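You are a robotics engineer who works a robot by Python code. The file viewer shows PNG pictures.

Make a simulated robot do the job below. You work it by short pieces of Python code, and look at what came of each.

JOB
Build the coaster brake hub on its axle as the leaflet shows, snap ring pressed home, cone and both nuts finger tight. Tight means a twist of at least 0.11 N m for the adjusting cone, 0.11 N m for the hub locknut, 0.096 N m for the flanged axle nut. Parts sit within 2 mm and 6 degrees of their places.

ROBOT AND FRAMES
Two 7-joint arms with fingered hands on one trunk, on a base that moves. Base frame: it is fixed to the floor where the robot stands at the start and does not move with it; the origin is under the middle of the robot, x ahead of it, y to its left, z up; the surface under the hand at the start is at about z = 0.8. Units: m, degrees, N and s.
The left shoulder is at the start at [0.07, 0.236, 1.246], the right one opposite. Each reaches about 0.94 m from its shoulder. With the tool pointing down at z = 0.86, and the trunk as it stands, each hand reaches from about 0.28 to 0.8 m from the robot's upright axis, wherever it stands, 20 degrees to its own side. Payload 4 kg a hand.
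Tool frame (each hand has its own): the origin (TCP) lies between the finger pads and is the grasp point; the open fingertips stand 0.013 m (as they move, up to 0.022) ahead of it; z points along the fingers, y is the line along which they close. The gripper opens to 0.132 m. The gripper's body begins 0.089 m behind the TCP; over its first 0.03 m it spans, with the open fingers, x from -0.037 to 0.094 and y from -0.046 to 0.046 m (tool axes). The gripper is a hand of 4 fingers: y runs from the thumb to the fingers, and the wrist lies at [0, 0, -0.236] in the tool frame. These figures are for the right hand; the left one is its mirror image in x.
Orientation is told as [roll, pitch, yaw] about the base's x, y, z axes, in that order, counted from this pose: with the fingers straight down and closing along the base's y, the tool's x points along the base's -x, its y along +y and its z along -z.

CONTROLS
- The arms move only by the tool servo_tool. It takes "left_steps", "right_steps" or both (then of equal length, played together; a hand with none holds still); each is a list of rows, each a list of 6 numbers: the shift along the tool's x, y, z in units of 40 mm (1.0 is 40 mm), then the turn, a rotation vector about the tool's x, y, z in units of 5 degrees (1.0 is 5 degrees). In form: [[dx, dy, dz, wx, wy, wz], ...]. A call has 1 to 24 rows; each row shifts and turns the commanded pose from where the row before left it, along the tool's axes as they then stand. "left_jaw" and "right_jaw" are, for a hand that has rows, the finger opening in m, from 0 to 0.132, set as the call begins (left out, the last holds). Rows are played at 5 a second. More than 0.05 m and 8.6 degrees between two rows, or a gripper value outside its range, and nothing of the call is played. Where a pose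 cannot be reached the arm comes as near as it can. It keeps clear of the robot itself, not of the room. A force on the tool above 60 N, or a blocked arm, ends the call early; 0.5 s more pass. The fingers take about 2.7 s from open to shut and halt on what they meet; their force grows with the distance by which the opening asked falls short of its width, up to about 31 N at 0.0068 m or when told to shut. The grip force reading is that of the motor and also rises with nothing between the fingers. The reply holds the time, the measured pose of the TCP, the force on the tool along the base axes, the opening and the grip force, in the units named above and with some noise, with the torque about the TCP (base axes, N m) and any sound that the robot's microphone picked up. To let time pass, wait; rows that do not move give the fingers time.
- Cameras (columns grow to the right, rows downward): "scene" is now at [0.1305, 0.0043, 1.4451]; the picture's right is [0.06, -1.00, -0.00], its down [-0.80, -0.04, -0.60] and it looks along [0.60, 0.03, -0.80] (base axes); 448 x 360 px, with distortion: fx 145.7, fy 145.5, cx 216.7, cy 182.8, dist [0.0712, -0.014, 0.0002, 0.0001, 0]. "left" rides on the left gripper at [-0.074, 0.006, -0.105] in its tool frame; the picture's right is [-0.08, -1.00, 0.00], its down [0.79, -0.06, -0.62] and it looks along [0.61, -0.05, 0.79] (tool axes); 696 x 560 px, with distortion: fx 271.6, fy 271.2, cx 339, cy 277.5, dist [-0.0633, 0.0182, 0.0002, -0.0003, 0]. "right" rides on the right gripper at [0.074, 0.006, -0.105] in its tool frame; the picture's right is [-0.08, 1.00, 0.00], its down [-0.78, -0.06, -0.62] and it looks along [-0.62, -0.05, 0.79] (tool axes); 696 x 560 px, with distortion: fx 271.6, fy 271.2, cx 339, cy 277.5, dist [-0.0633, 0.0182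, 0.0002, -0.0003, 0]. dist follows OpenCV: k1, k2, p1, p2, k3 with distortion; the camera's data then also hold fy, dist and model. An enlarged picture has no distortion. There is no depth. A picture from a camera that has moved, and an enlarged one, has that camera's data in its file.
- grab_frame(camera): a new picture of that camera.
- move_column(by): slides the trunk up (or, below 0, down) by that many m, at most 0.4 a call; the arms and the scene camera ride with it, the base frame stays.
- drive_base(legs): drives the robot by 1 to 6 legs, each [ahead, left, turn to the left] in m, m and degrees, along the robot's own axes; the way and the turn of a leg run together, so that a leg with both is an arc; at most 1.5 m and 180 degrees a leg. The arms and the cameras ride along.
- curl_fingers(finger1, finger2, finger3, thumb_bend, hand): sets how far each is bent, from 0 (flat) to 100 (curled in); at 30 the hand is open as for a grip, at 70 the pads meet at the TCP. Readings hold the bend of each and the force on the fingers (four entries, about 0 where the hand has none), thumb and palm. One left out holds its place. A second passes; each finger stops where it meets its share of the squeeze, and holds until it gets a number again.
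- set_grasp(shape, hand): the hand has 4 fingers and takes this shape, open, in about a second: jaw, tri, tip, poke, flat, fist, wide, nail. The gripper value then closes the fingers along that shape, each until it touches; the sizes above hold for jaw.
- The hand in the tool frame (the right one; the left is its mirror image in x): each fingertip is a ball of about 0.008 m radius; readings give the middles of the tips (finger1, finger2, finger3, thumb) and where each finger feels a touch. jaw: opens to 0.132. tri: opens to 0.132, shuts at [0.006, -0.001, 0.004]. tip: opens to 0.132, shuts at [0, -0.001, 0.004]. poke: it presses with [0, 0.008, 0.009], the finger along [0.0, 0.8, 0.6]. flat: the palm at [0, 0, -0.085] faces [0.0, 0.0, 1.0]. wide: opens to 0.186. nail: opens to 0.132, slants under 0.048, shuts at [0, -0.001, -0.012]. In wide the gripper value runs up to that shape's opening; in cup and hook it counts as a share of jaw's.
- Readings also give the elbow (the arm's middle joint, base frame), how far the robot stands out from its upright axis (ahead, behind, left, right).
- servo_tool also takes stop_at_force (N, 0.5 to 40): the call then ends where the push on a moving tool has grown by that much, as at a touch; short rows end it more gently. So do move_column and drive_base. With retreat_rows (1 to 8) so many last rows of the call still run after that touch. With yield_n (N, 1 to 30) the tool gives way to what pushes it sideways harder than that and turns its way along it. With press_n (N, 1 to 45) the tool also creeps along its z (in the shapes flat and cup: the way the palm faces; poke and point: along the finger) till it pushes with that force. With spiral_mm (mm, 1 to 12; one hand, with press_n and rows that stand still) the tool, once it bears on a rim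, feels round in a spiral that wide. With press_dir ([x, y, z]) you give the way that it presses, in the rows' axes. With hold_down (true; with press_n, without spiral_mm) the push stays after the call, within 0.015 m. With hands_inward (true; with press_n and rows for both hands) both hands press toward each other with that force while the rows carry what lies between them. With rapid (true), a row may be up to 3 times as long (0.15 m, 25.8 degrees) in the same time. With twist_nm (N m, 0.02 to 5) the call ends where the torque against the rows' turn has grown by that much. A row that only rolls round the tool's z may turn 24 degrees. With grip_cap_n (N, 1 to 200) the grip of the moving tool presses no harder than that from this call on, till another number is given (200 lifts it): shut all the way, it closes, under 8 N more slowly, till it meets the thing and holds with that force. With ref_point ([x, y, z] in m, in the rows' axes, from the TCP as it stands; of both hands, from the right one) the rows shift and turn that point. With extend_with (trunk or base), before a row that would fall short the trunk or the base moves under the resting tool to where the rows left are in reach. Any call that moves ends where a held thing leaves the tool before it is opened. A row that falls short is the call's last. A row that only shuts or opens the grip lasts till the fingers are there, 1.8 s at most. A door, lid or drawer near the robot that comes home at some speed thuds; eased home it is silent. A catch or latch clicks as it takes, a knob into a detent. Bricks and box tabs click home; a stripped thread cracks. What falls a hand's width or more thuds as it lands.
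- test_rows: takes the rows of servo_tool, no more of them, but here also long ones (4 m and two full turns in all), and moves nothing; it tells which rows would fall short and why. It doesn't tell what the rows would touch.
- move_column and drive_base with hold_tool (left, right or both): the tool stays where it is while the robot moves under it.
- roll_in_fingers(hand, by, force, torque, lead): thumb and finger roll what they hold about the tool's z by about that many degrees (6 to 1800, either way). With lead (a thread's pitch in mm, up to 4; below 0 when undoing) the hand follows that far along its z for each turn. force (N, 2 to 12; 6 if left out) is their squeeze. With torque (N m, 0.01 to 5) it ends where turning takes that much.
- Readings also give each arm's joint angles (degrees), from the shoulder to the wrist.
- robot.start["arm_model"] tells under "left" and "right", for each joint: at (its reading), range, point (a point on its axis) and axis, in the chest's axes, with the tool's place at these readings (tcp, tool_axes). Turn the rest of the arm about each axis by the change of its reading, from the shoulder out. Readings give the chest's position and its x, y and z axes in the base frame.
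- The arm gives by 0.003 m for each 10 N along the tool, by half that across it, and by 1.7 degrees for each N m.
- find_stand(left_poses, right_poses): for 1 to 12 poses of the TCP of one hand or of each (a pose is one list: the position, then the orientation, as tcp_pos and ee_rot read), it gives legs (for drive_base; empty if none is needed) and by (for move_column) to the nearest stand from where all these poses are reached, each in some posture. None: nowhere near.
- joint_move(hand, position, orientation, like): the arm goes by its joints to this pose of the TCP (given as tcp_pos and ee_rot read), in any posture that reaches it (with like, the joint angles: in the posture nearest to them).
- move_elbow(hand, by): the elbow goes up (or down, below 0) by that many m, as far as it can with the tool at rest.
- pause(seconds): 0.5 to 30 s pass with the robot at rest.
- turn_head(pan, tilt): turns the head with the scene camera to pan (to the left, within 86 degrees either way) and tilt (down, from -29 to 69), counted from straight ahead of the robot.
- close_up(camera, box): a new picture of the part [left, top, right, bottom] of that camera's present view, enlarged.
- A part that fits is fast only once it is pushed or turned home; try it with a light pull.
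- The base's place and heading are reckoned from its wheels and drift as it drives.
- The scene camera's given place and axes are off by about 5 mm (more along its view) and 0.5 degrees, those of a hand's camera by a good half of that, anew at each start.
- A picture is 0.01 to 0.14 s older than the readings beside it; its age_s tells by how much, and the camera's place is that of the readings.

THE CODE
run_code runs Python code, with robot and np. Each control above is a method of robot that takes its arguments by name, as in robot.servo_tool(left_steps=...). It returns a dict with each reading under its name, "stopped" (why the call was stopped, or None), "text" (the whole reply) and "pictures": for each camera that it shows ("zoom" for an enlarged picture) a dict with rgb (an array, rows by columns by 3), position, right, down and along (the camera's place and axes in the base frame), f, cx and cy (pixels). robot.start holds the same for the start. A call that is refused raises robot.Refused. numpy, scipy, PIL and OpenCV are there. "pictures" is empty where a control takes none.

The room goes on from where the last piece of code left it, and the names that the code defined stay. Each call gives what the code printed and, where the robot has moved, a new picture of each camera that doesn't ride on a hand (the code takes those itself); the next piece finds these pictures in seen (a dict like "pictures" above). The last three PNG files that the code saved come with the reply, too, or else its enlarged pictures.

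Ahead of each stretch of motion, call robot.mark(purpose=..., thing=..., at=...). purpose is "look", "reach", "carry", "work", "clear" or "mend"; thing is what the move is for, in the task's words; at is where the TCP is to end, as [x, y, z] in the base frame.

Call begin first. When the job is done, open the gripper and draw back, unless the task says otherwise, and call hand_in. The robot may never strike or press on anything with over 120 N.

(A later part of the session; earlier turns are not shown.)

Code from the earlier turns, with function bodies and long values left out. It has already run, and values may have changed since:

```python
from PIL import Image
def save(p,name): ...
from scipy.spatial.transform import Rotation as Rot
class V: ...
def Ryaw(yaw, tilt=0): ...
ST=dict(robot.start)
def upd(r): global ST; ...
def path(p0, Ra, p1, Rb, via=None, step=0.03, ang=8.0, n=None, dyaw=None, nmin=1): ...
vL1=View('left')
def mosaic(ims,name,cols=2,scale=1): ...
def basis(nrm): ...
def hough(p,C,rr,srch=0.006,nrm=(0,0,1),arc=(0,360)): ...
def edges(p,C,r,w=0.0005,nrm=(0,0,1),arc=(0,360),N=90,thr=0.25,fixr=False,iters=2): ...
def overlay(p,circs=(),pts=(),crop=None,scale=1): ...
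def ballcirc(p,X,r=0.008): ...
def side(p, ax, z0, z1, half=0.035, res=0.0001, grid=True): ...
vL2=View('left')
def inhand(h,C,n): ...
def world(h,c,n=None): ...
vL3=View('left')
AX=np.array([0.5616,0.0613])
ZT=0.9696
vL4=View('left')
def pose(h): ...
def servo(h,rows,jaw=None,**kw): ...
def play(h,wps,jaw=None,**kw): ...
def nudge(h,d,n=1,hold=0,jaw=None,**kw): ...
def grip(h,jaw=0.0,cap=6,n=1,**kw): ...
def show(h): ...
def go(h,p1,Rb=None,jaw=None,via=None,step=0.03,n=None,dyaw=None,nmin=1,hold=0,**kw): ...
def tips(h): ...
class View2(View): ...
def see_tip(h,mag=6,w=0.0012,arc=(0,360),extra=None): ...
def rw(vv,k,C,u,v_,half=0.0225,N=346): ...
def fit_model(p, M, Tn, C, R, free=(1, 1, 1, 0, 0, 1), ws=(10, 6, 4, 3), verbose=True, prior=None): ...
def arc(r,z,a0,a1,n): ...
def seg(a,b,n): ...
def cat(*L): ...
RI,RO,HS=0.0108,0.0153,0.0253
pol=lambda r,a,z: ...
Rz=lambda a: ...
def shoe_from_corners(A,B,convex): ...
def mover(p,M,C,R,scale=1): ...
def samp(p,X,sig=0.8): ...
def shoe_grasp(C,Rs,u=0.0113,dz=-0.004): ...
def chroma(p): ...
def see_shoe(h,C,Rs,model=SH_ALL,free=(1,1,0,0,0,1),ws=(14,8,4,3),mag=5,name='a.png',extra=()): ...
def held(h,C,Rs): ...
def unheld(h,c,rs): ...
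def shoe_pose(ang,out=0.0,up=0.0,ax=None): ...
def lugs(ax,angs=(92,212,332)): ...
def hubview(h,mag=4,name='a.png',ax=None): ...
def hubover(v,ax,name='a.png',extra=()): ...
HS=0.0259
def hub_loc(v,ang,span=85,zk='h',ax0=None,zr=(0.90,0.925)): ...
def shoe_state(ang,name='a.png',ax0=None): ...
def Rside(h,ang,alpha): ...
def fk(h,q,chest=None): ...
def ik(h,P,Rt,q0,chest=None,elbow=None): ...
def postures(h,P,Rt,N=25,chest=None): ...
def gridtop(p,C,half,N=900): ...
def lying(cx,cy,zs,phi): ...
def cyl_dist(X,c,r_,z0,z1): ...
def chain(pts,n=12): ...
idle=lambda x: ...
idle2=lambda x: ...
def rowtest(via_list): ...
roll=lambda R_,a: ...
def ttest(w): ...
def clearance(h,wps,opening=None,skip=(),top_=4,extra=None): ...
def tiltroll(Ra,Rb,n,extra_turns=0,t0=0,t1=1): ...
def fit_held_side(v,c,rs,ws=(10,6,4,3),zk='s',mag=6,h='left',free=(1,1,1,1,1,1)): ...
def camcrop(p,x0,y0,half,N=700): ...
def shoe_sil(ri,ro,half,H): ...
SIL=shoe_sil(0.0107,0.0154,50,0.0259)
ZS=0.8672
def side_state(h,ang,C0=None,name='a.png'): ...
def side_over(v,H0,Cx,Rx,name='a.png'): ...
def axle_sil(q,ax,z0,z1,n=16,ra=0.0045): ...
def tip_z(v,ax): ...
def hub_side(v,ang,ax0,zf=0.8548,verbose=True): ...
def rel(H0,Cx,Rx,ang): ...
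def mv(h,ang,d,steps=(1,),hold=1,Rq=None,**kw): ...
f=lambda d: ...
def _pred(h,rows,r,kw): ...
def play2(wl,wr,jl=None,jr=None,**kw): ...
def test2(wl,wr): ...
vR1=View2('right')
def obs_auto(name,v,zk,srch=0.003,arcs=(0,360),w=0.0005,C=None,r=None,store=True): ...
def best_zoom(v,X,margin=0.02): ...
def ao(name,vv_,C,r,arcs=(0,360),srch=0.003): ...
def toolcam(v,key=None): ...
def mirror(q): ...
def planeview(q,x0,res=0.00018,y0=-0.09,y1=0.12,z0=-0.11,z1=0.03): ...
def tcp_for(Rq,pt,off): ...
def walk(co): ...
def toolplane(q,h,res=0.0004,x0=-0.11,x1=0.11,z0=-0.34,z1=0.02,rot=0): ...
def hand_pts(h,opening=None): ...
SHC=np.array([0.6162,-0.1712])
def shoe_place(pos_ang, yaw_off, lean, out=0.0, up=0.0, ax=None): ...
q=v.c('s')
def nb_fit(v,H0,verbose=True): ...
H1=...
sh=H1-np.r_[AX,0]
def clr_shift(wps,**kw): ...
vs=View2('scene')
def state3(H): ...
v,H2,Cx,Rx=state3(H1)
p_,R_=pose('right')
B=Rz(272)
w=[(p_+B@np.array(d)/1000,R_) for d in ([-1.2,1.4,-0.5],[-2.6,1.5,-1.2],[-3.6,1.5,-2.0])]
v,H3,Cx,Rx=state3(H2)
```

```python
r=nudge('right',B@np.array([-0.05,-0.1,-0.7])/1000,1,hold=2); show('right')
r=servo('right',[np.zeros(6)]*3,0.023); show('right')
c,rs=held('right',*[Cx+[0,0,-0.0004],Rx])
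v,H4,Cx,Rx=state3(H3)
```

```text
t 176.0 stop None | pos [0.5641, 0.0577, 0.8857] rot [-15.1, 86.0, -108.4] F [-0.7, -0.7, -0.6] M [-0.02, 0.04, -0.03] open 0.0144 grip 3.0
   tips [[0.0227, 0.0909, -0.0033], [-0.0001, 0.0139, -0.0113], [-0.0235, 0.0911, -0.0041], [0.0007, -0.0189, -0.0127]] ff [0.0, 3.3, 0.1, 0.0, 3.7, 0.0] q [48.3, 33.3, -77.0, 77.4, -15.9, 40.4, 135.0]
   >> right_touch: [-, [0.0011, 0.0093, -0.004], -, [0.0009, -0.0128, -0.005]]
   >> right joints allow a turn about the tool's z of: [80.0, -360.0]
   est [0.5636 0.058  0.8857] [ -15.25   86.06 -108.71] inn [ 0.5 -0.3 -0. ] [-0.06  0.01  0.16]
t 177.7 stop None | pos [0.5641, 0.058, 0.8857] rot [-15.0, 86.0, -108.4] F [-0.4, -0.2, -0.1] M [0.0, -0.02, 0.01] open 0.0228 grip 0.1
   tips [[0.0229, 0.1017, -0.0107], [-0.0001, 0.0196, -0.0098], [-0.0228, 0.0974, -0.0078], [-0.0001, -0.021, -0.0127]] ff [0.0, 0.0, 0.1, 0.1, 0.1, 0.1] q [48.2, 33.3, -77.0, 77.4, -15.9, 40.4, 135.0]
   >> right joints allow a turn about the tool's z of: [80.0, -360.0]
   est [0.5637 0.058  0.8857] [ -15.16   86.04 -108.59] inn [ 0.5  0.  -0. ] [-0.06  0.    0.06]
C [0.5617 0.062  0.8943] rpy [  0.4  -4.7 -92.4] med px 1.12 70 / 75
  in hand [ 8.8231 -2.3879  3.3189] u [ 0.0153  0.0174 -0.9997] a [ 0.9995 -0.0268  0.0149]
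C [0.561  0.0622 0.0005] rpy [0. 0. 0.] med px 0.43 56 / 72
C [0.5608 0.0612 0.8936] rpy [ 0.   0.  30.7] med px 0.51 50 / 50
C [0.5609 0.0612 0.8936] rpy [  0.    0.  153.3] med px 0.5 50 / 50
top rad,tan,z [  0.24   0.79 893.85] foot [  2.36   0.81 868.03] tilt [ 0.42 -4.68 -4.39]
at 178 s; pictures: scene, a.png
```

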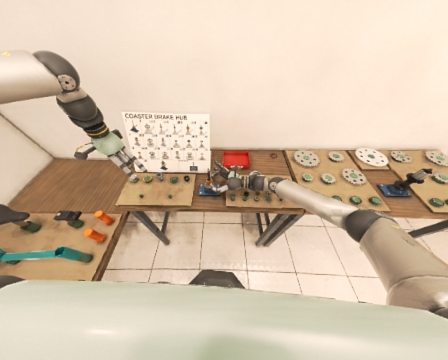

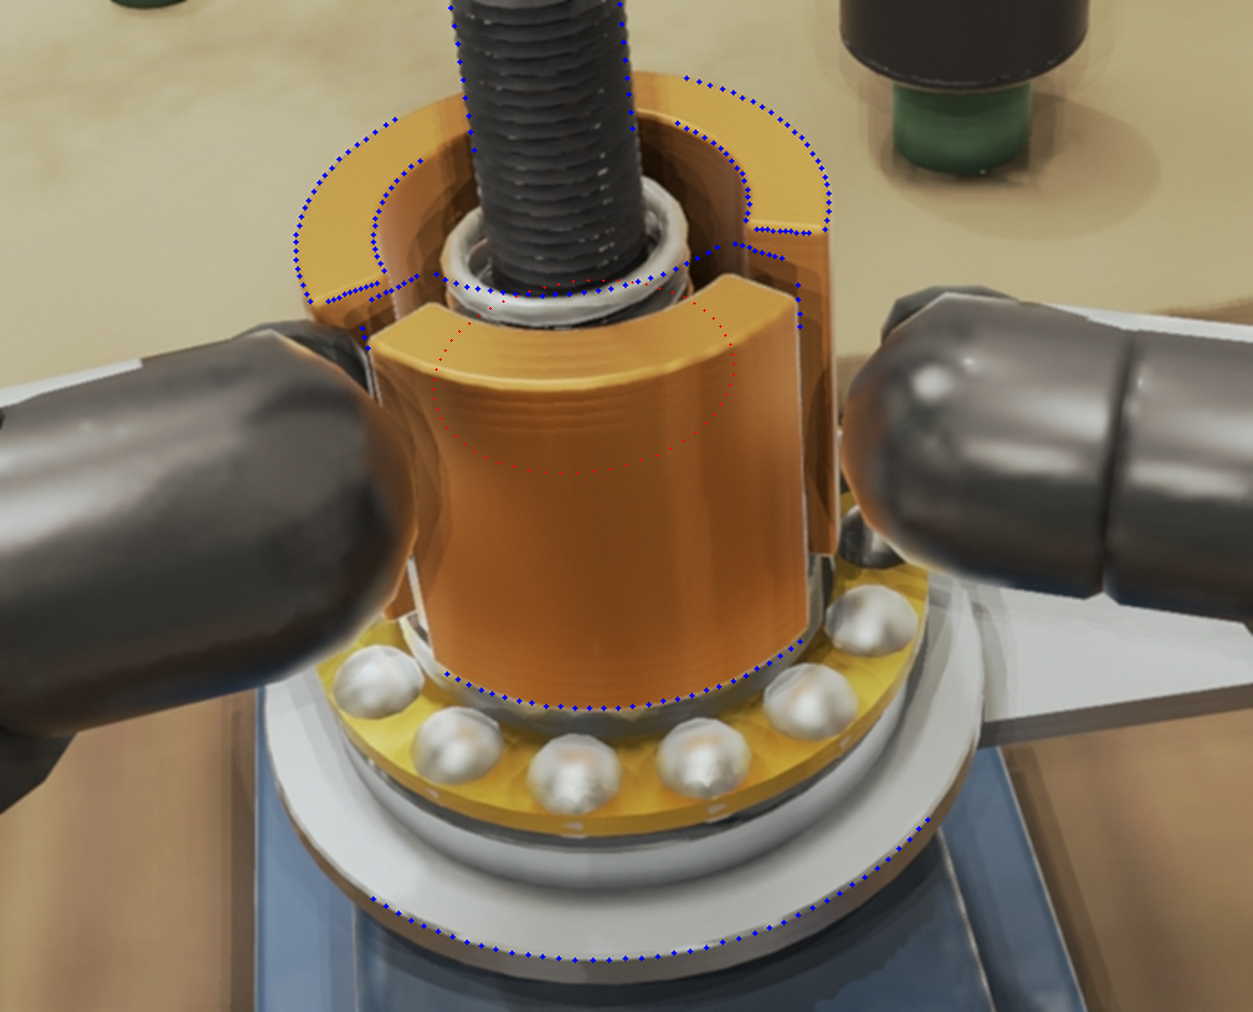

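```python
q=v.c('s')
M=cat(arc(RI,0,-46,46,24),seg(pol(RI+.0005,50,0),pol(RO-.0007,50,0),8),seg(pol(RI+.0005,-50,0),pol(RO-.0007,-50,0),8),arc(RO,-HS,-44,44,28),seg(pol(RO,50,-.001),pol(RO,50,-.024),14),seg(pol(RO,-50,-.012),pol(RO,-50,-.024),8))
Cx,Rx=fit_model(q,*M,H4+[0.0005,-0.0003,ZS+HS],Rz(269),free=(1,1,1,1,1,1),ws=(10,6,3))
rel(H4,Cx,Rx,272)
Image.fromarray(mover(q,M[0],Cx,Rx,1.5)).save('a.png')
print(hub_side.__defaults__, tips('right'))
```

```text
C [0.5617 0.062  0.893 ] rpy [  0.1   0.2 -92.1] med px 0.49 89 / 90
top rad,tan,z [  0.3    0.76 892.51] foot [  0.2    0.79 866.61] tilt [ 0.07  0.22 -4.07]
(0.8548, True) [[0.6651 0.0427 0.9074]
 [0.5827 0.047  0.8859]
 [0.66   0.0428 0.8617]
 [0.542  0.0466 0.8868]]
at 178 s; pictures: a.png
```

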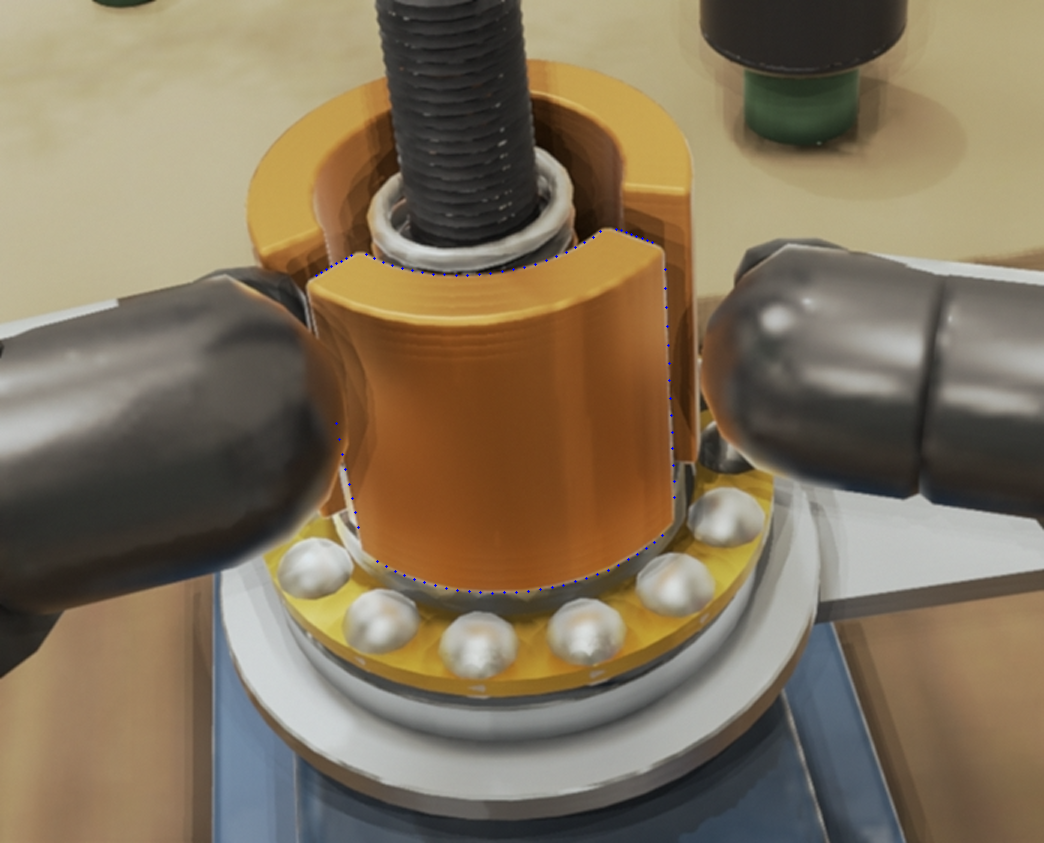

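```python
vSide=View2('right')
vSide.at('clutch',np.array([0.6117,0.189,0.828]),6); vSide.at('driver',np.array([0.6062,0.3287,0.84]),6); vSide.at('ret',np.array([0.602,0.45,0.825]),6)
a=side(vSide.c('clutch'),[0.6117,0.189],0.80,0.855,half=0.03); b=side(vSide.c('driver'),[0.6062,0.3287],0.80,0.875,half=0.03)
mosaic([a,b],'a.png'); mosaic([vSide.z['clutch'],vSide.z['driver']],'b.png')
print(vSide.c()['position'])
```

```text
[ 0.5623 -0.0415  0.9653]
at 178 s; pictures: a.png, b.png
```

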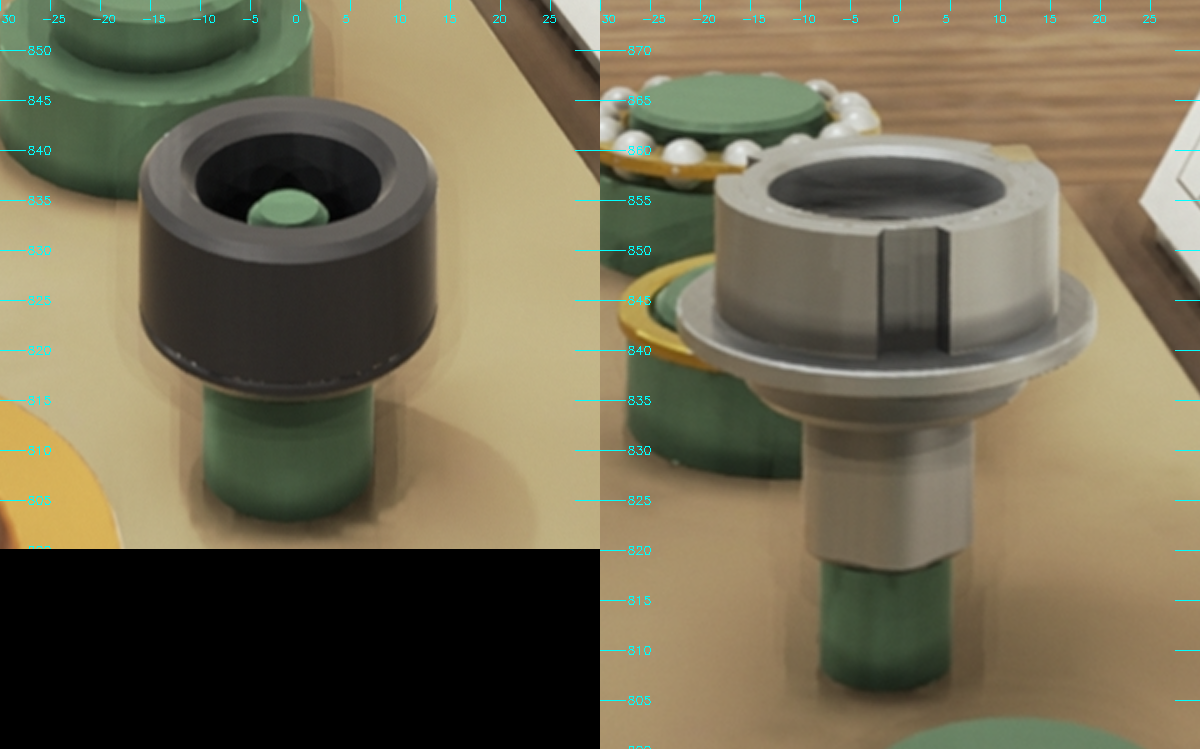

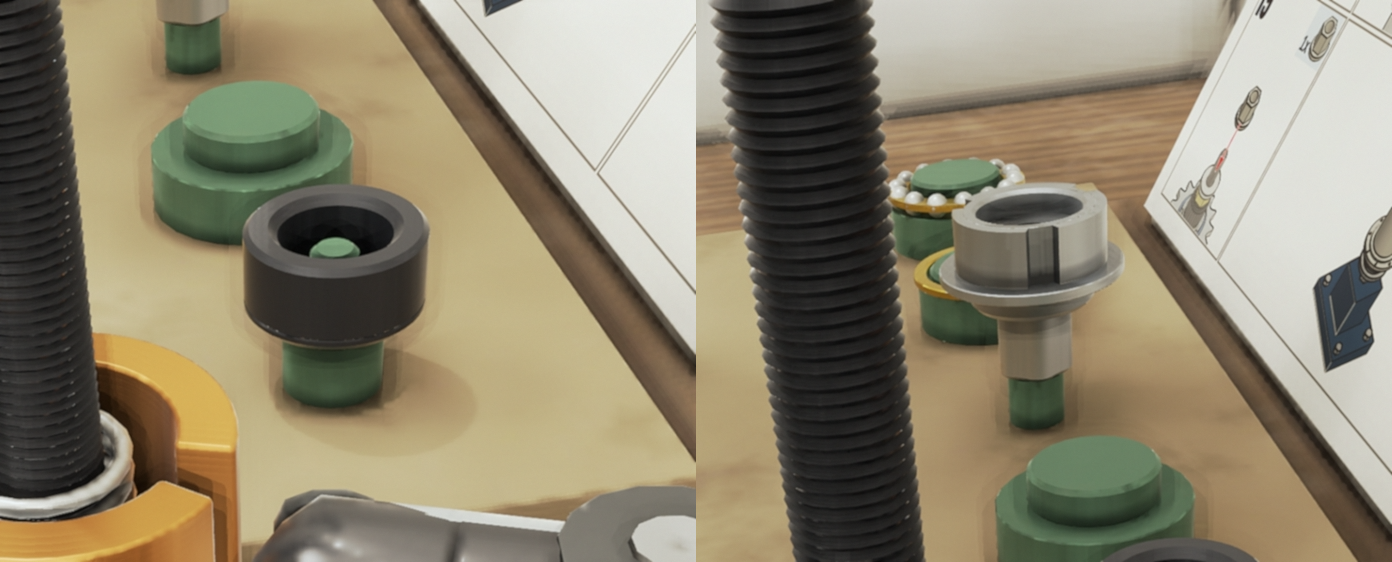

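```python
p_,R_=pose('right'); B=Rz(272); sh=H4-np.r_[AX,0]
def pitch(R_,a): return Rot.from_rotvec(B[:,1]*np.radians(-a)).as_matrix()@R_
wr0=[(p_+B@np.array(d)/1000,pitch(R_,a)) for d,a in (([0.5,-1.3,0],0),([4,-1.8,0],0),([11,-2,1],2),([22,-3,8],7))]
print((wr0[-1][0]+wr0[-1][1]@[0,0,-0.236]))
Rsh=Ryaw(0); Psh=np.r_[SHC+[-0.02,0.01],0.965]
n=20
pts=path(wr0[-1][0],R_,Psh,R_,via=[[0.566,0.005,0.93],[0.575,-0.06,0.965]],n=n)
wr=wr0+[(a[0],b) for a,b in zip(pts,tiltroll(wr0[-1][1],Rsh,n,t1=0.85))]
clr_shift(wr[2:],top_=6,opening=0.024)
CL=np.array([0.6117,0.1888]); Rcl=Ryaw(110)
wl=path(*pose('left'),np.r_[CL,0.875],Rcl,via=[[0.605,0.22,0.93]],n=12)
clearance('left',wl,0.045,top_=5)
test2([pose('left')]*8+wl,wr)
a=side(vR1.c('shell'),SHC,0.80,0.90,half=0.04); b=side(vL3.c('shell'),SHC,0.80,0.90,half=0.04); mosaic([a,b],'a.png',scale=0.85)
```

```text
[ 0.5474 -0.1955  0.9379]
tilt 79.20616057417486 roll -93.85672131314053
clear: [('shoes', np.float64(8.3), 0, 'ttip'), ('shell', np.float64(10.6), 0, 'wrist'), ('shellrim', np.float64(11.1), 0, 'wrist'), ('flange', np.float64(15.7), 0, 'ttip'), ('sprocket', np.float64(16.3), 0, 'box'), ('arm', np.float64(17.8), 0, 'idletip')]
clear: [('clutch', np.float64(42.5), 11, 'ttip'), ('leaflet', np.float64(48.8), 11, 'thumb'), ('flange', np.float64(52.1), 11, 'idletip'), ('shoes', np.float64(53.5), 11, 'idle'), ('block', np.float64(53.9), 11, 'idletip')]
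    ['every row is in reach']
at 178 s; pictures: scene, a.png
```

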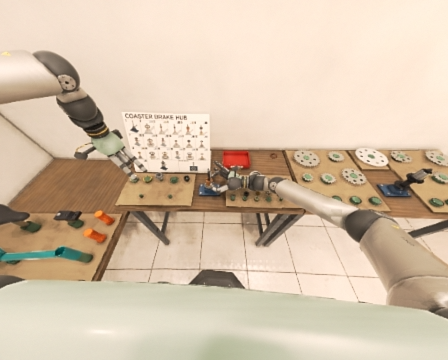

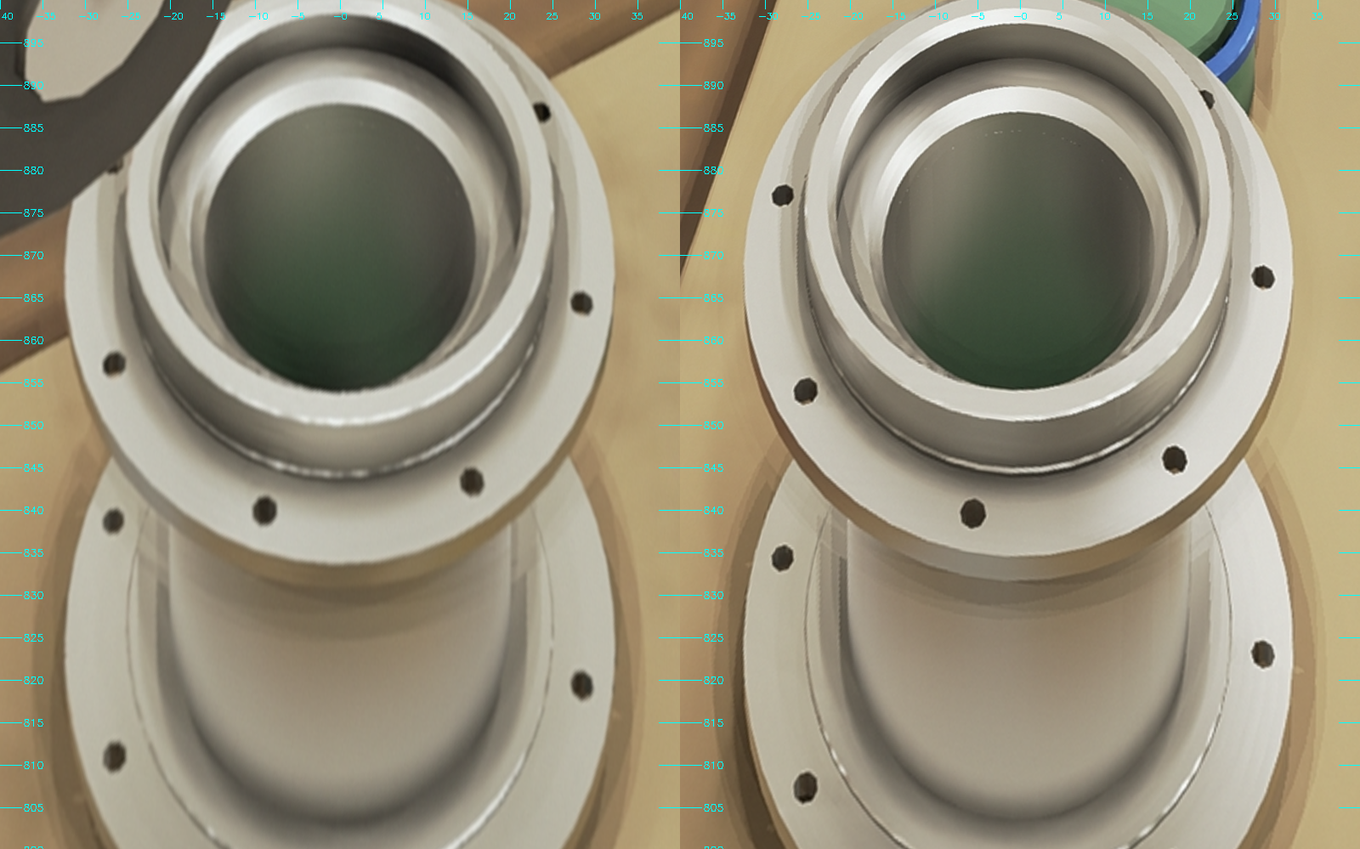

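```python
robot.mark(purpose='clear',thing='third brake shoe',at=[float(x) for x in Psh])
r=play('right',wr[:6]); show('right')
v=View2('right'); v.at('s',np.r_[AX,0.882],4.5); save(v.z['s'],'a.png')
robot.mark(purpose='reach',thing='clutch cone',at=[0.6117,0.1888,0.837])
upd(robot.set_grasp(shape='tip',hand='left'))
r=play2([pose('left')]*2+path(*pose('left'),np.r_[CL,0.875],Rcl,via=[[0.605,0.22,0.93]],n=16),wr[6:],jl=0.046); show('left'); show('right')
vC=View2('left'); vC.at('c',np.r_[CL,0.835],4); 
mosaic([vC.z['c'],vC.full],'b.png')
```

```text
t 179.4 stop None | pos [0.5614, 0.0253, 0.9062] rot [23.4, 68.3, -68.9] F [-1.3, 0.4, 0.3] M [0.0, 0.02, 0.0] open 0.0228 grip 0.1
   tips [[0.0228, 0.1006, -0.0113], [-0.0001, 0.0196, -0.0098], [-0.0228, 0.0974, -0.0078], [-0.0001, -0.021, -0.0127]] ff [0.0, 0.1, 0.0, 0.0, 0.0, 0.1] q [59.7, 41.1, -82.5, 89.6, -24.6, 27.0, 131.3]
   >> right joints allow a turn about the tool's z of: [70.0, -340.0]
   est [0.5626 0.0256 0.9059] [ 23.27  68.14 -68.79] inn [-1.6 -0.3  0.4] [ 0.28  0.02 -0.4 ]
t 184.5 stop None | pos [0.6099, 0.1884, 0.8749] rot [-0.4, 0.1, 109.9] F [-0.4, 0.5, 0.4] M [-0.02, 0.0, 0.0] open 0.0467 grip 0.1
   tips [[-0.0228, 0.1023, -0.0119], [-0.0002, 0.0306, 0.0057], [0.0227, 0.1001, -0.01], [0.0001, -0.0319, 0.0026]] ff [0.0, 0.0, 0.0, 0.0, 0.1, 0.0] q [103.1, 23.5, -124.6, 80.4, -62.6, 16.0, -12.7]
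   >> left joints allow a turn about the tool's z of: [170.0, -190.0]
   >> right joints allow a turn about the tool's z of: [110.0, -240.0]
   est [0.6103 0.1885 0.8749] [ -0.31   0.08 109.92] inn [-1.8 -0.4 -0.1] [ 0.04 -0.41 -0.1 ]
t 184.5 stop None | pos [0.5953, -0.1613, 0.965] rot [0.0, 0.1, 0.3] F [0.3, -0.1, -0.6] M [-0.02, -0.01, -0.03] open 0.0228 grip 0.0
   tips [[0.0231, 0.1009, -0.0097], [-0.0001, 0.0196, -0.0098], [-0.0228, 0.0974, -0.0078], [-0.0001, -0.021, -0.0127]] ff [0.1, 0.0, 0.0, 0.0, 0.1, 0.1] q [111.3, 23.5, -119.4, 85.6, -70.8, 20.9, 60.3]
   >> left joints allow a turn about the tool's z of: [170.0, -190.0]
   >> right joints allow a turn about the tool's z of: [110.0, -240.0]
   est [ 0.5955 -0.1613  0.965 ] [-0.    0.09  0.28] inn [-0.9 -0.1 -0. ] [-0.   0.1  0.3]
at 185 s; pictures: scene, a.png, b.png
```

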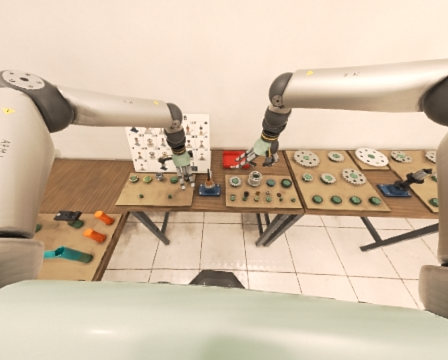

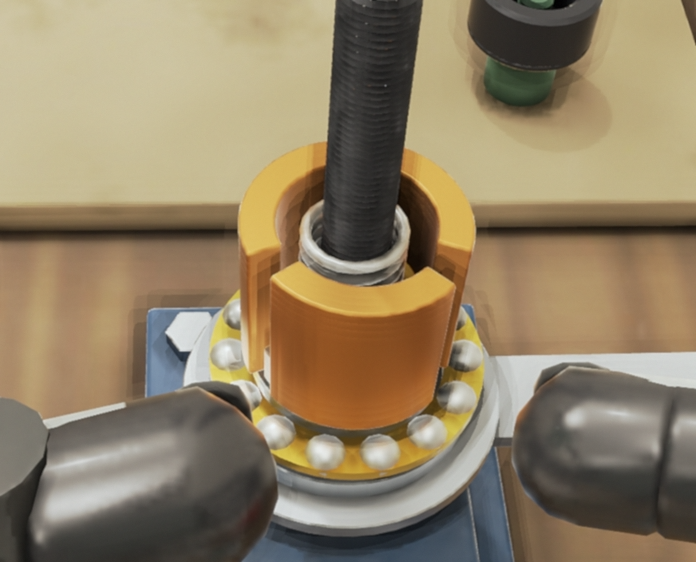

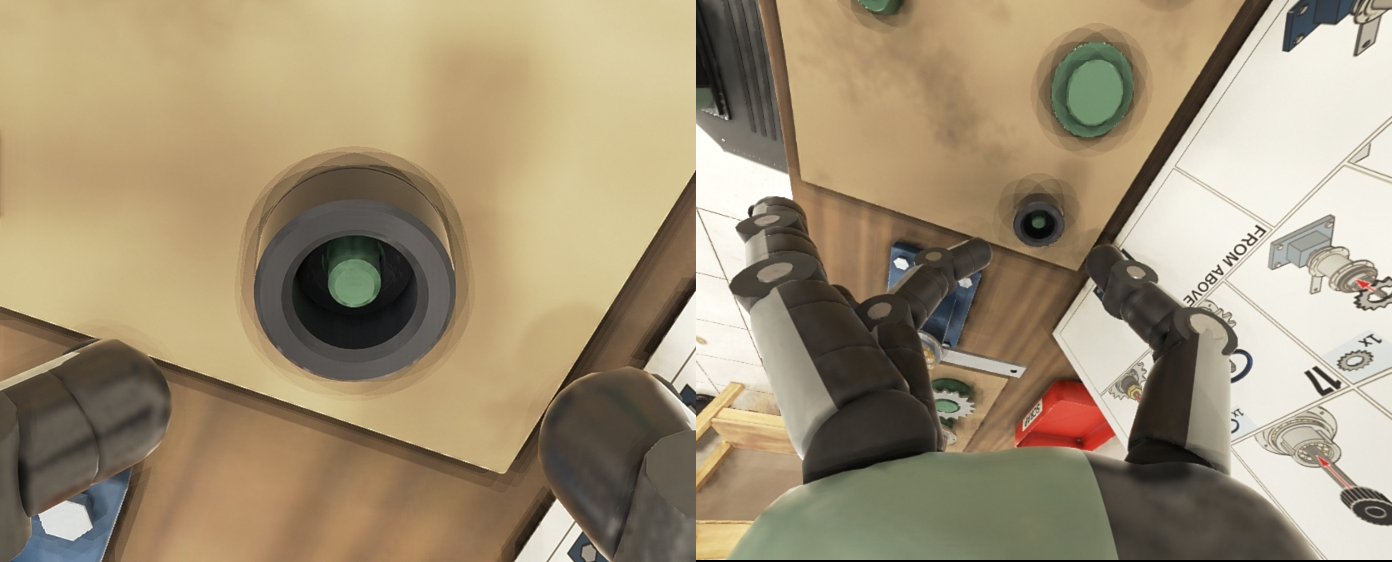

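```python
q=vC.c('c')
Ch,rh=hough(q,np.r_[CL,0.837],(0.0146,0.0152),srch=0.003)
e1=edges(q,Ch,rh,w=0.0004); print(e1['C'],e1['r'],e1['n'],e1['rms'])
Ci,ri=hough(q,np.r_[CL,0.8365],(0.009,0.0098),srch=0.003)
e2=edges(q,Ci,ri,w=0.0004); print(e2['C'],e2['r'],e2['n'],e2['rms'])
Ci,ri=hough(q,np.r_[CL,0.838],(0.0106,0.0116),srch=0.002)
e3=edges(q,Ci,ri,w=0.0004); print(e3['C'],e3['r'],e3['n'],e3['rms'])
mosaic([overlay(q,[(e['C'],e['r']) for e in (e1,e2,e3)],scale=2)],'a.png',cols=1)
# triangulate with the overhead view
for vv_ in (vL1,vL2,vL3,vL4):
    qq=vv_.c('clutch'); Ci,ri=hough(qq,np.r_[CL,0.8365],(0.009,0.0098),srch=0.003); e=edges(qq,Ci,ri,w=0.0004); print(vv_.id,qq['position'],e['C'],e['r'],e['n'],e['rms'])
print(q['position'])
```

```text
[0.612  0.1892 0.837 ] 0.01501069390254961 74 0.028064382789453873
[0.612  0.1892 0.8365] 0.00938807054060772 90 0.023678067225175993
[0.612  0.1892 0.838 ] 0.010912018821080074 88 0.025054634414993948
3 [0.6003 0.339  1.0658] [0.6117 0.1886 0.8365] 0.009392134243904816 90 0.030875389039741814
6 [0.6027 0.2528 0.9964] [0.612  0.1881 0.8365] 0.009415836775397639 90 0.017176879466864588
16 [0.5584 0.0671 1.1233] [0.6118 0.1885 0.8365] 0.009374237464865097 90 0.028829897069535308
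23 [0.6079 0.295  0.9754] [0.6118 0.1875 0.8365] 0.009413446662363684 74 0.0138821233930851
[0.5786 0.2561 0.9802]
at 185 s; pictures: a.png
```

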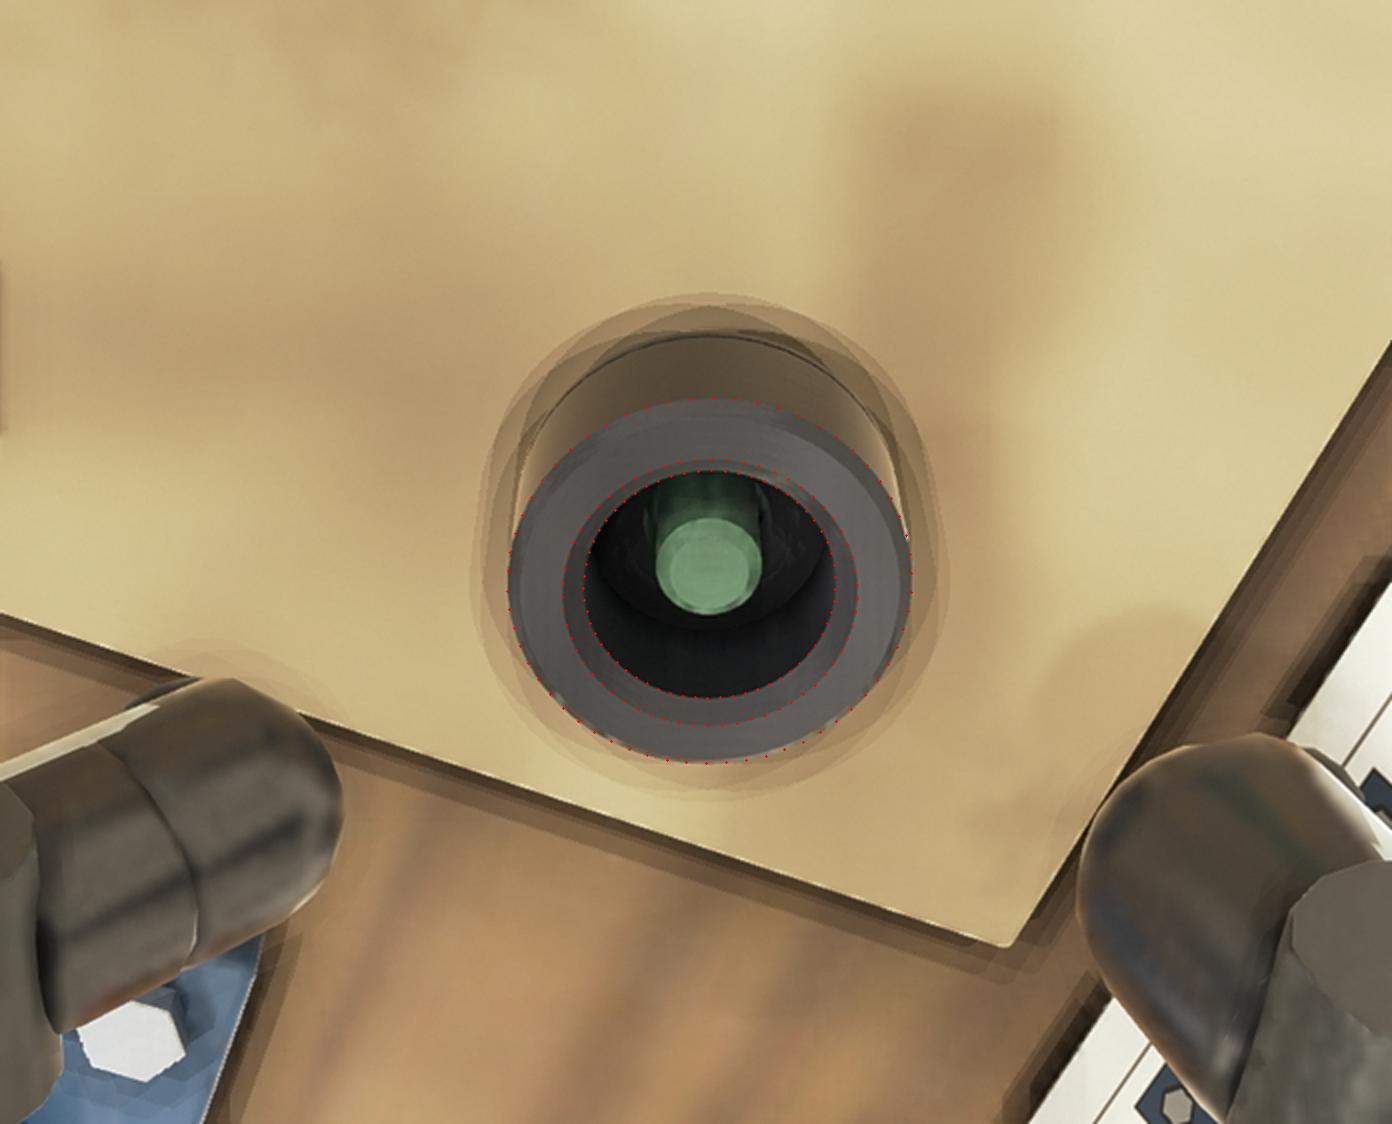

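```python
Pg=tcp_for(Rcl,np.r_[e2['C'][:2],0.8325],[0,-0.0011,0.004])
w=[(Pg+[0,0,0.022],Rcl),(Pg+[0,0,0.008],Rcl),(Pg,Rcl)]
r=play('left',w+[w[-1]]); show('left')
def fit_clutch(v,C,n=(0,0,1),key='c'):
    q=v.c(key); Ch,rh=hough(q,C,(0.0093,0.0095),srch=0.003,nrm=n)
    a,b,n=basis(n); Rm=np.stack([a,np.cross(n,a),n],1)
    M=cat(arc(0.0094,0,0,355,60),arc(0.0109,0.0015,0,355,40),arc(0.0150,0.0005,0,355,60))
    Cc,Rc=fit_model(q,*M,Ch,Rm,free=(1,1,1,1,1,0),ws=(4,3,2)); return Cc,Rc,M
v=View2('left'); v.at('c',np.r_[CL,0.835],4.5)
Cc,Rc,M=fit_clutch(v,e2['C']); print('in hand',inhand('left',Cc,Rc[:,2]))
q=v.c('c'); q2=dict(q); q2['rgb']=mover(q,M[0],Cc,Rc); T_=tips('left')
mosaic([overlay(q2,[ballcirc(q,T_[1]),ballcirc(q,T_[3],0.009)])],'a.png',cols=1)
```

```text
t 185.7 stop None | pos [0.6116, 0.1898, 0.8372] rot [0.2, -0.1, 110.0] F [0.0, -0.5, 0.1] M [-0.04, 0.0, -0.01] open 0.0467 grip 0.1
   tips [[-0.0228, 0.1023, -0.0119], [-0.0002, 0.0306, 0.0057], [0.0227, 0.1001, -0.01], [0.0001, -0.0319, 0.0026]] ff [0.1, 0.0, 0.1, 0.0, 0.0, 0.0] q [99.7, 21.7, -127.1, 77.4, -58.8, 15.7, -13.0]
   >> left joints allow a turn about the tool's z of: [170.0, -200.0]
   est [0.6112 0.1891 0.8367] [  0.08  -0.04 110.  ] inn [0.7 1.  0.7] [0.03 0.22 0.  ]
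C [0.6116 0.1892 0.8366] rpy [0.3 0.  0. ] med px 0.02 146 / 160
in hand (array([ 0.    , -0.0005,  0.0001]), array([ 0.0045,  0.0035, -1.    ]))
at 186 s; pictures: scene, a.png
```

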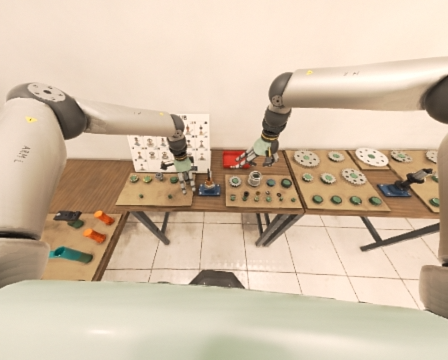

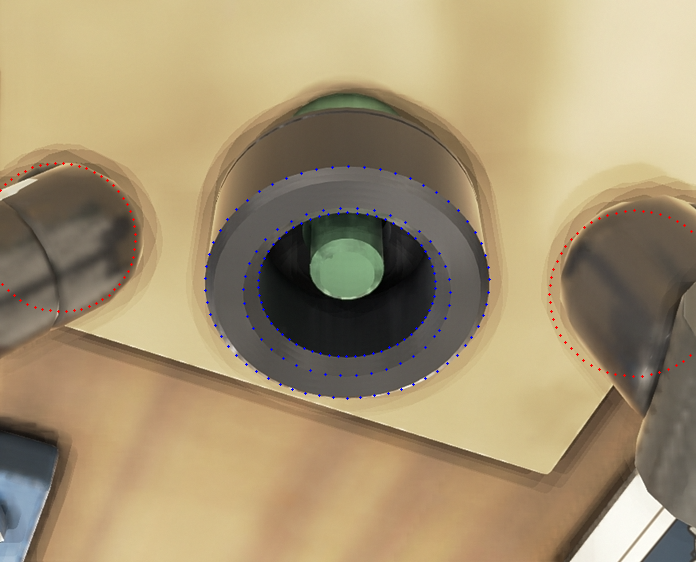

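```python
r=grip('left',0.022,5,n=2)
robot.mark(purpose='carry',thing='clutch cone',at=[0.5616,0.0613,0.908])
p_,R_=pose('left')
r=play('left',[(p_+[0,0,z],R_) for z in (0.004,0.011,0.020,0.034)]); show('left')
cc,nn=np.array([0,-0.001,0.0001]),np.array([0,0,-1.])
v=View2('left'); v.at('c',world('left',cc),4.5)
Cc,Rc,M=fit_clutch(v,*world('left',cc,nn)); cc,nn=inhand('left',Cc,Rc[:,2]); print('in hand',cc*1000,nn)
mosaic([mover(v.c('c'),M[0],Cc,Rc)],'a.png',cols=1)
```

```text
t 187.4 stop None | pos [0.6116, 0.1897, 0.837] rot [0.2, -0.1, 110.0] F [0.4, 0.6, -0.1] M [0.01, 0.02, 0.0] open 0.0271 grip 5.2
   tips [[-0.0232, 0.0894, -0.0021], [0.0, 0.0212, 0.0044], [0.023, 0.087, 0.0], [-0.0004, -0.0226, 0.0032]] ff [0.0, 3.8, 0.1, 0.0, 4.0, 0.1] q [99.7, 21.7, -127.1, 77.4, -58.8, 15.7, -13.0]
   >> left_touch: [-, [0.0001, 0.0144, 0.0054], -, [0.0015, -0.014, 0.0036]]
   >> left joints allow a turn about the tool's z of: [170.0, -200.0]
   est [0.6111 0.1891 0.8367] [  0.11  -0.03 110.  ] inn [0.5 0.6 0.3] [0.04 0.11 0.  ]
t 188.8 stop None | pos [0.6116, 0.1886, 0.8711] rot [0.2, 0.0, 110.0] F [0.3, 0.4, -0.4] M [0.0, -0.06, 0.0] open 0.0272 grip 5.3
   tips [[-0.0226, 0.083, 0.0012], [0.0, 0.0212, 0.0044], [0.023, 0.087, 0.0], [-0.0004, -0.0226, 0.0032]] ff [0.1, 3.9, 0.1, 0.1, 4.0, 0.0] q [103.1, 22.8, -125.8, 79.6, -61.7, 17.2, -12.7]
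   >> left_touch: [-, [-0.0002, 0.0147, 0.005], -, [0.0007, -0.0149, 0.0025]]
   >> left joints allow a turn about the tool's z of: [170.0, -190.0]
   est [0.6113 0.189  0.8708] [  0.15  -0.02 110.  ] inn [ 0.5 -0.5  0.4] [-0.06  0.07  0.  ]
C [0.6126 0.1894 0.8711] rpy [0.2 0.3 0. ] med px 0.13 137 / 160
in hand [-0.17   -1.3508 -0.1424] [ 0.004  -0.0009 -1.    ]
at 189 s; pictures: scene, a.png
```

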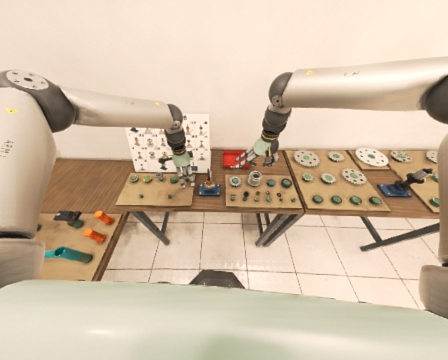

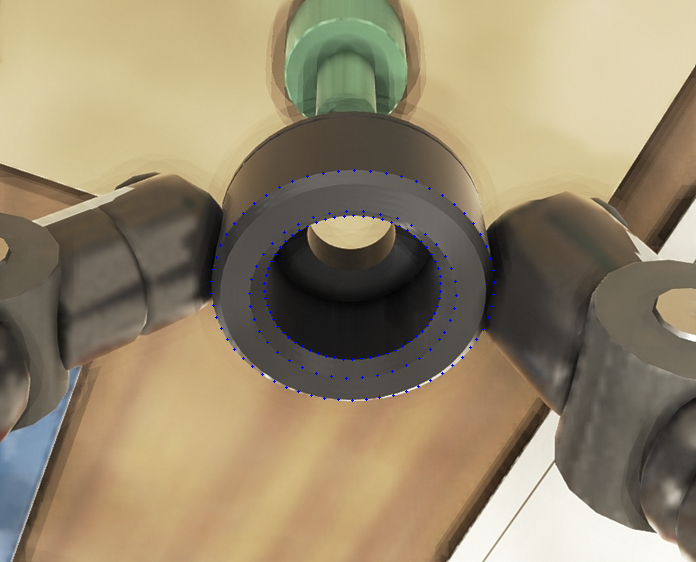

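```python
def hover_pose(h,cc,nn,C,Rq):
    # turn the hand a little so that the part's axis is upright, and put its reference point at C
    n=Rq@nn; ax_=np.cross(n,[0,0,1]); Rq2=Rot.from_rotvec(ax_/max(np.linalg.norm(ax_),1e-9)*np.arcsin(np.linalg.norm(ax_))).as_matrix()@Rq
    return np.array(C)-Rq2@cc,Rq2
Ph,Rh=hover_pose('left',cc,nn,np.r_[AX,ZT+0.0165+0.029],Rcl)
p_,R_=pose('left')
w=path(p_,R_,Ph,Rh,via=[[0.603,0.165,0.97],[0.575,0.095,1.018]],n=10); clearance('left',w,top_=3)
r=play('left',w+[w[-1]]); show('left')
v,e=see_tip('left'); v.at('c',world('left',cc),4.5)
Cc,Rc,M=fit_clutch(v,*world('left',cc,nn)); cc,nn=inhand('left',Cc,Rc[:,2]); print('in hand',cc*1000,nn)
mosaic([overlay(v.c('t'),[(e['C'],e['r'])]),mover(v.c('c'),M[0],Cc,Rc)],'a.png')
```

```text
clear: [('axle', np.float64(35.4), 8, 'ftip'), ('clutch', np.float64(36.8), 0, 'ttip'), ('flange', np.float64(48.5), 0, 'idletip')]
t 191.9 stop None | pos [0.5592, 0.0629, 1.0142] rot [0.2, 0.3, 109.9] F [0.8, -0.3, -0.5] M [-0.02, 0.01, 0.0] open 0.0272 grip 5.0
   tips [[-0.0226, 0.083, 0.0012], [0.0, 0.0212, 0.0044], [0.023, 0.087, 0.0], [-0.0004, -0.0226, 0.0032]] ff [0.0, 3.9, 0.0, 0.1, 3.9, 0.0] q [117.4, 13.7, -116.6, 89.6, -70.2, 26.7, 4.4]
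   >> left_touch: [-, [0.0001, 0.0145, 0.0052], -, [0.0008, -0.0149, 0.0029]]
   >> left joints allow a turn about the tool's z of: [190.0, -170.0]
   est [0.5597 0.062  1.0145] [  0.1    0.27 109.94] inn [-1.2  2.2 -0.8] [-0.15  0.21 -0.1 ]
tip on plane [0.5622 0.062  0.9696] 3.527 58 0.027
C [0.5615 0.0624 1.0146] rpy [-0.3  0.2 -0. ] med px 0.1 140 / 160
in hand [-0.0224 -1.346  -0.0012] [ 0.0018 -0.0015 -1.    ]
at 192 s; pictures: scene, a.png
```

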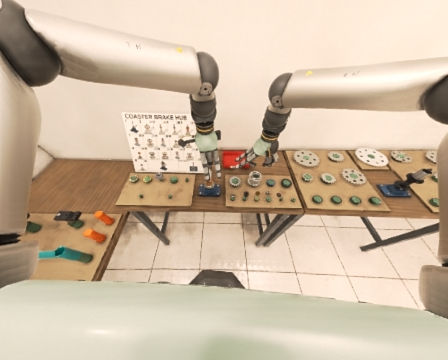

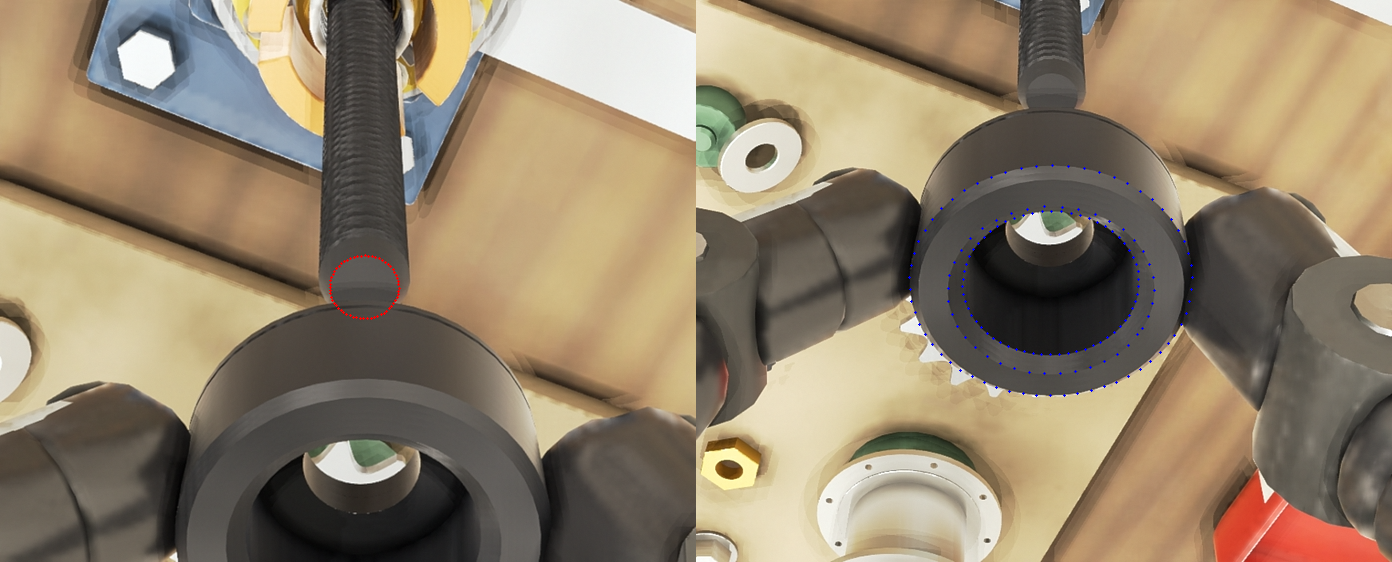

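```python
axl=e['C'][:2].copy()
def tgt(h,z,ax_=None,Rq=None):
    Rq=pose(h)[1] if Rq is None else Rq
    return (np.r_[axl if ax_ is None else ax_,z]-Rq@cc,Rq)
r=play('left',[tgt('left',1.002),tgt('left',0.991)])
r=play('left',[tgt('left',z) for z in (0.987,0.982,0.977,0.972,0.967)],stop_at_force=3); show('left')
v=View2('left'); v.at('c',world('left',cc),4.5)
Cc,Rc,M=fit_clutch(v,*world('left',cc,nn)); print('in hand',inhand('left',Cc,Rc[:,2]))
mosaic([mover(v.c('c'),M[0],Cc,Rc),v.full],'a.png')
```

```text
t 194.3 stop None | pos [0.5606, 0.0618, 0.966] rot [0.2, 0.2, 109.9] F [-1.0, 0.8, -1.1] M [-0.02, 0.02, -0.01] open 0.0271 grip 5.5
   tips [[-0.0226, 0.083, 0.0012], [0.0, 0.0212, 0.0044], [0.023, 0.087, 0.0], [-0.0004, -0.0226, 0.0032]] ff [0.0, 4.2, 0.0, 0.0, 3.9, 0.0] q [113.4, 13.0, -119.0, 89.6, -66.3, 22.9, 5.6]
   >> left_touch: [-, [0.0005, 0.0155, 0.0047], -, [0.0002, -0.0152, 0.0027]]
   >> left joints allow a turn about the tool's z of: [190.0, -170.0]
   est [0.5609 0.0616 0.9667] [  0.18   0.26 109.93] inn [-0.4  0.3 -1. ] [ 0.08  0.06 -0.04]
C [0.5623 0.062  0.9668] rpy [1.4 0.8 0. ] med px 0.02 141 / 160
in hand (array([ 0.    , -0.0012,  0.    ]), array([ 0.0323, -0.0011, -0.9995]))
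at 194 s; pictures: scene, a.png
```

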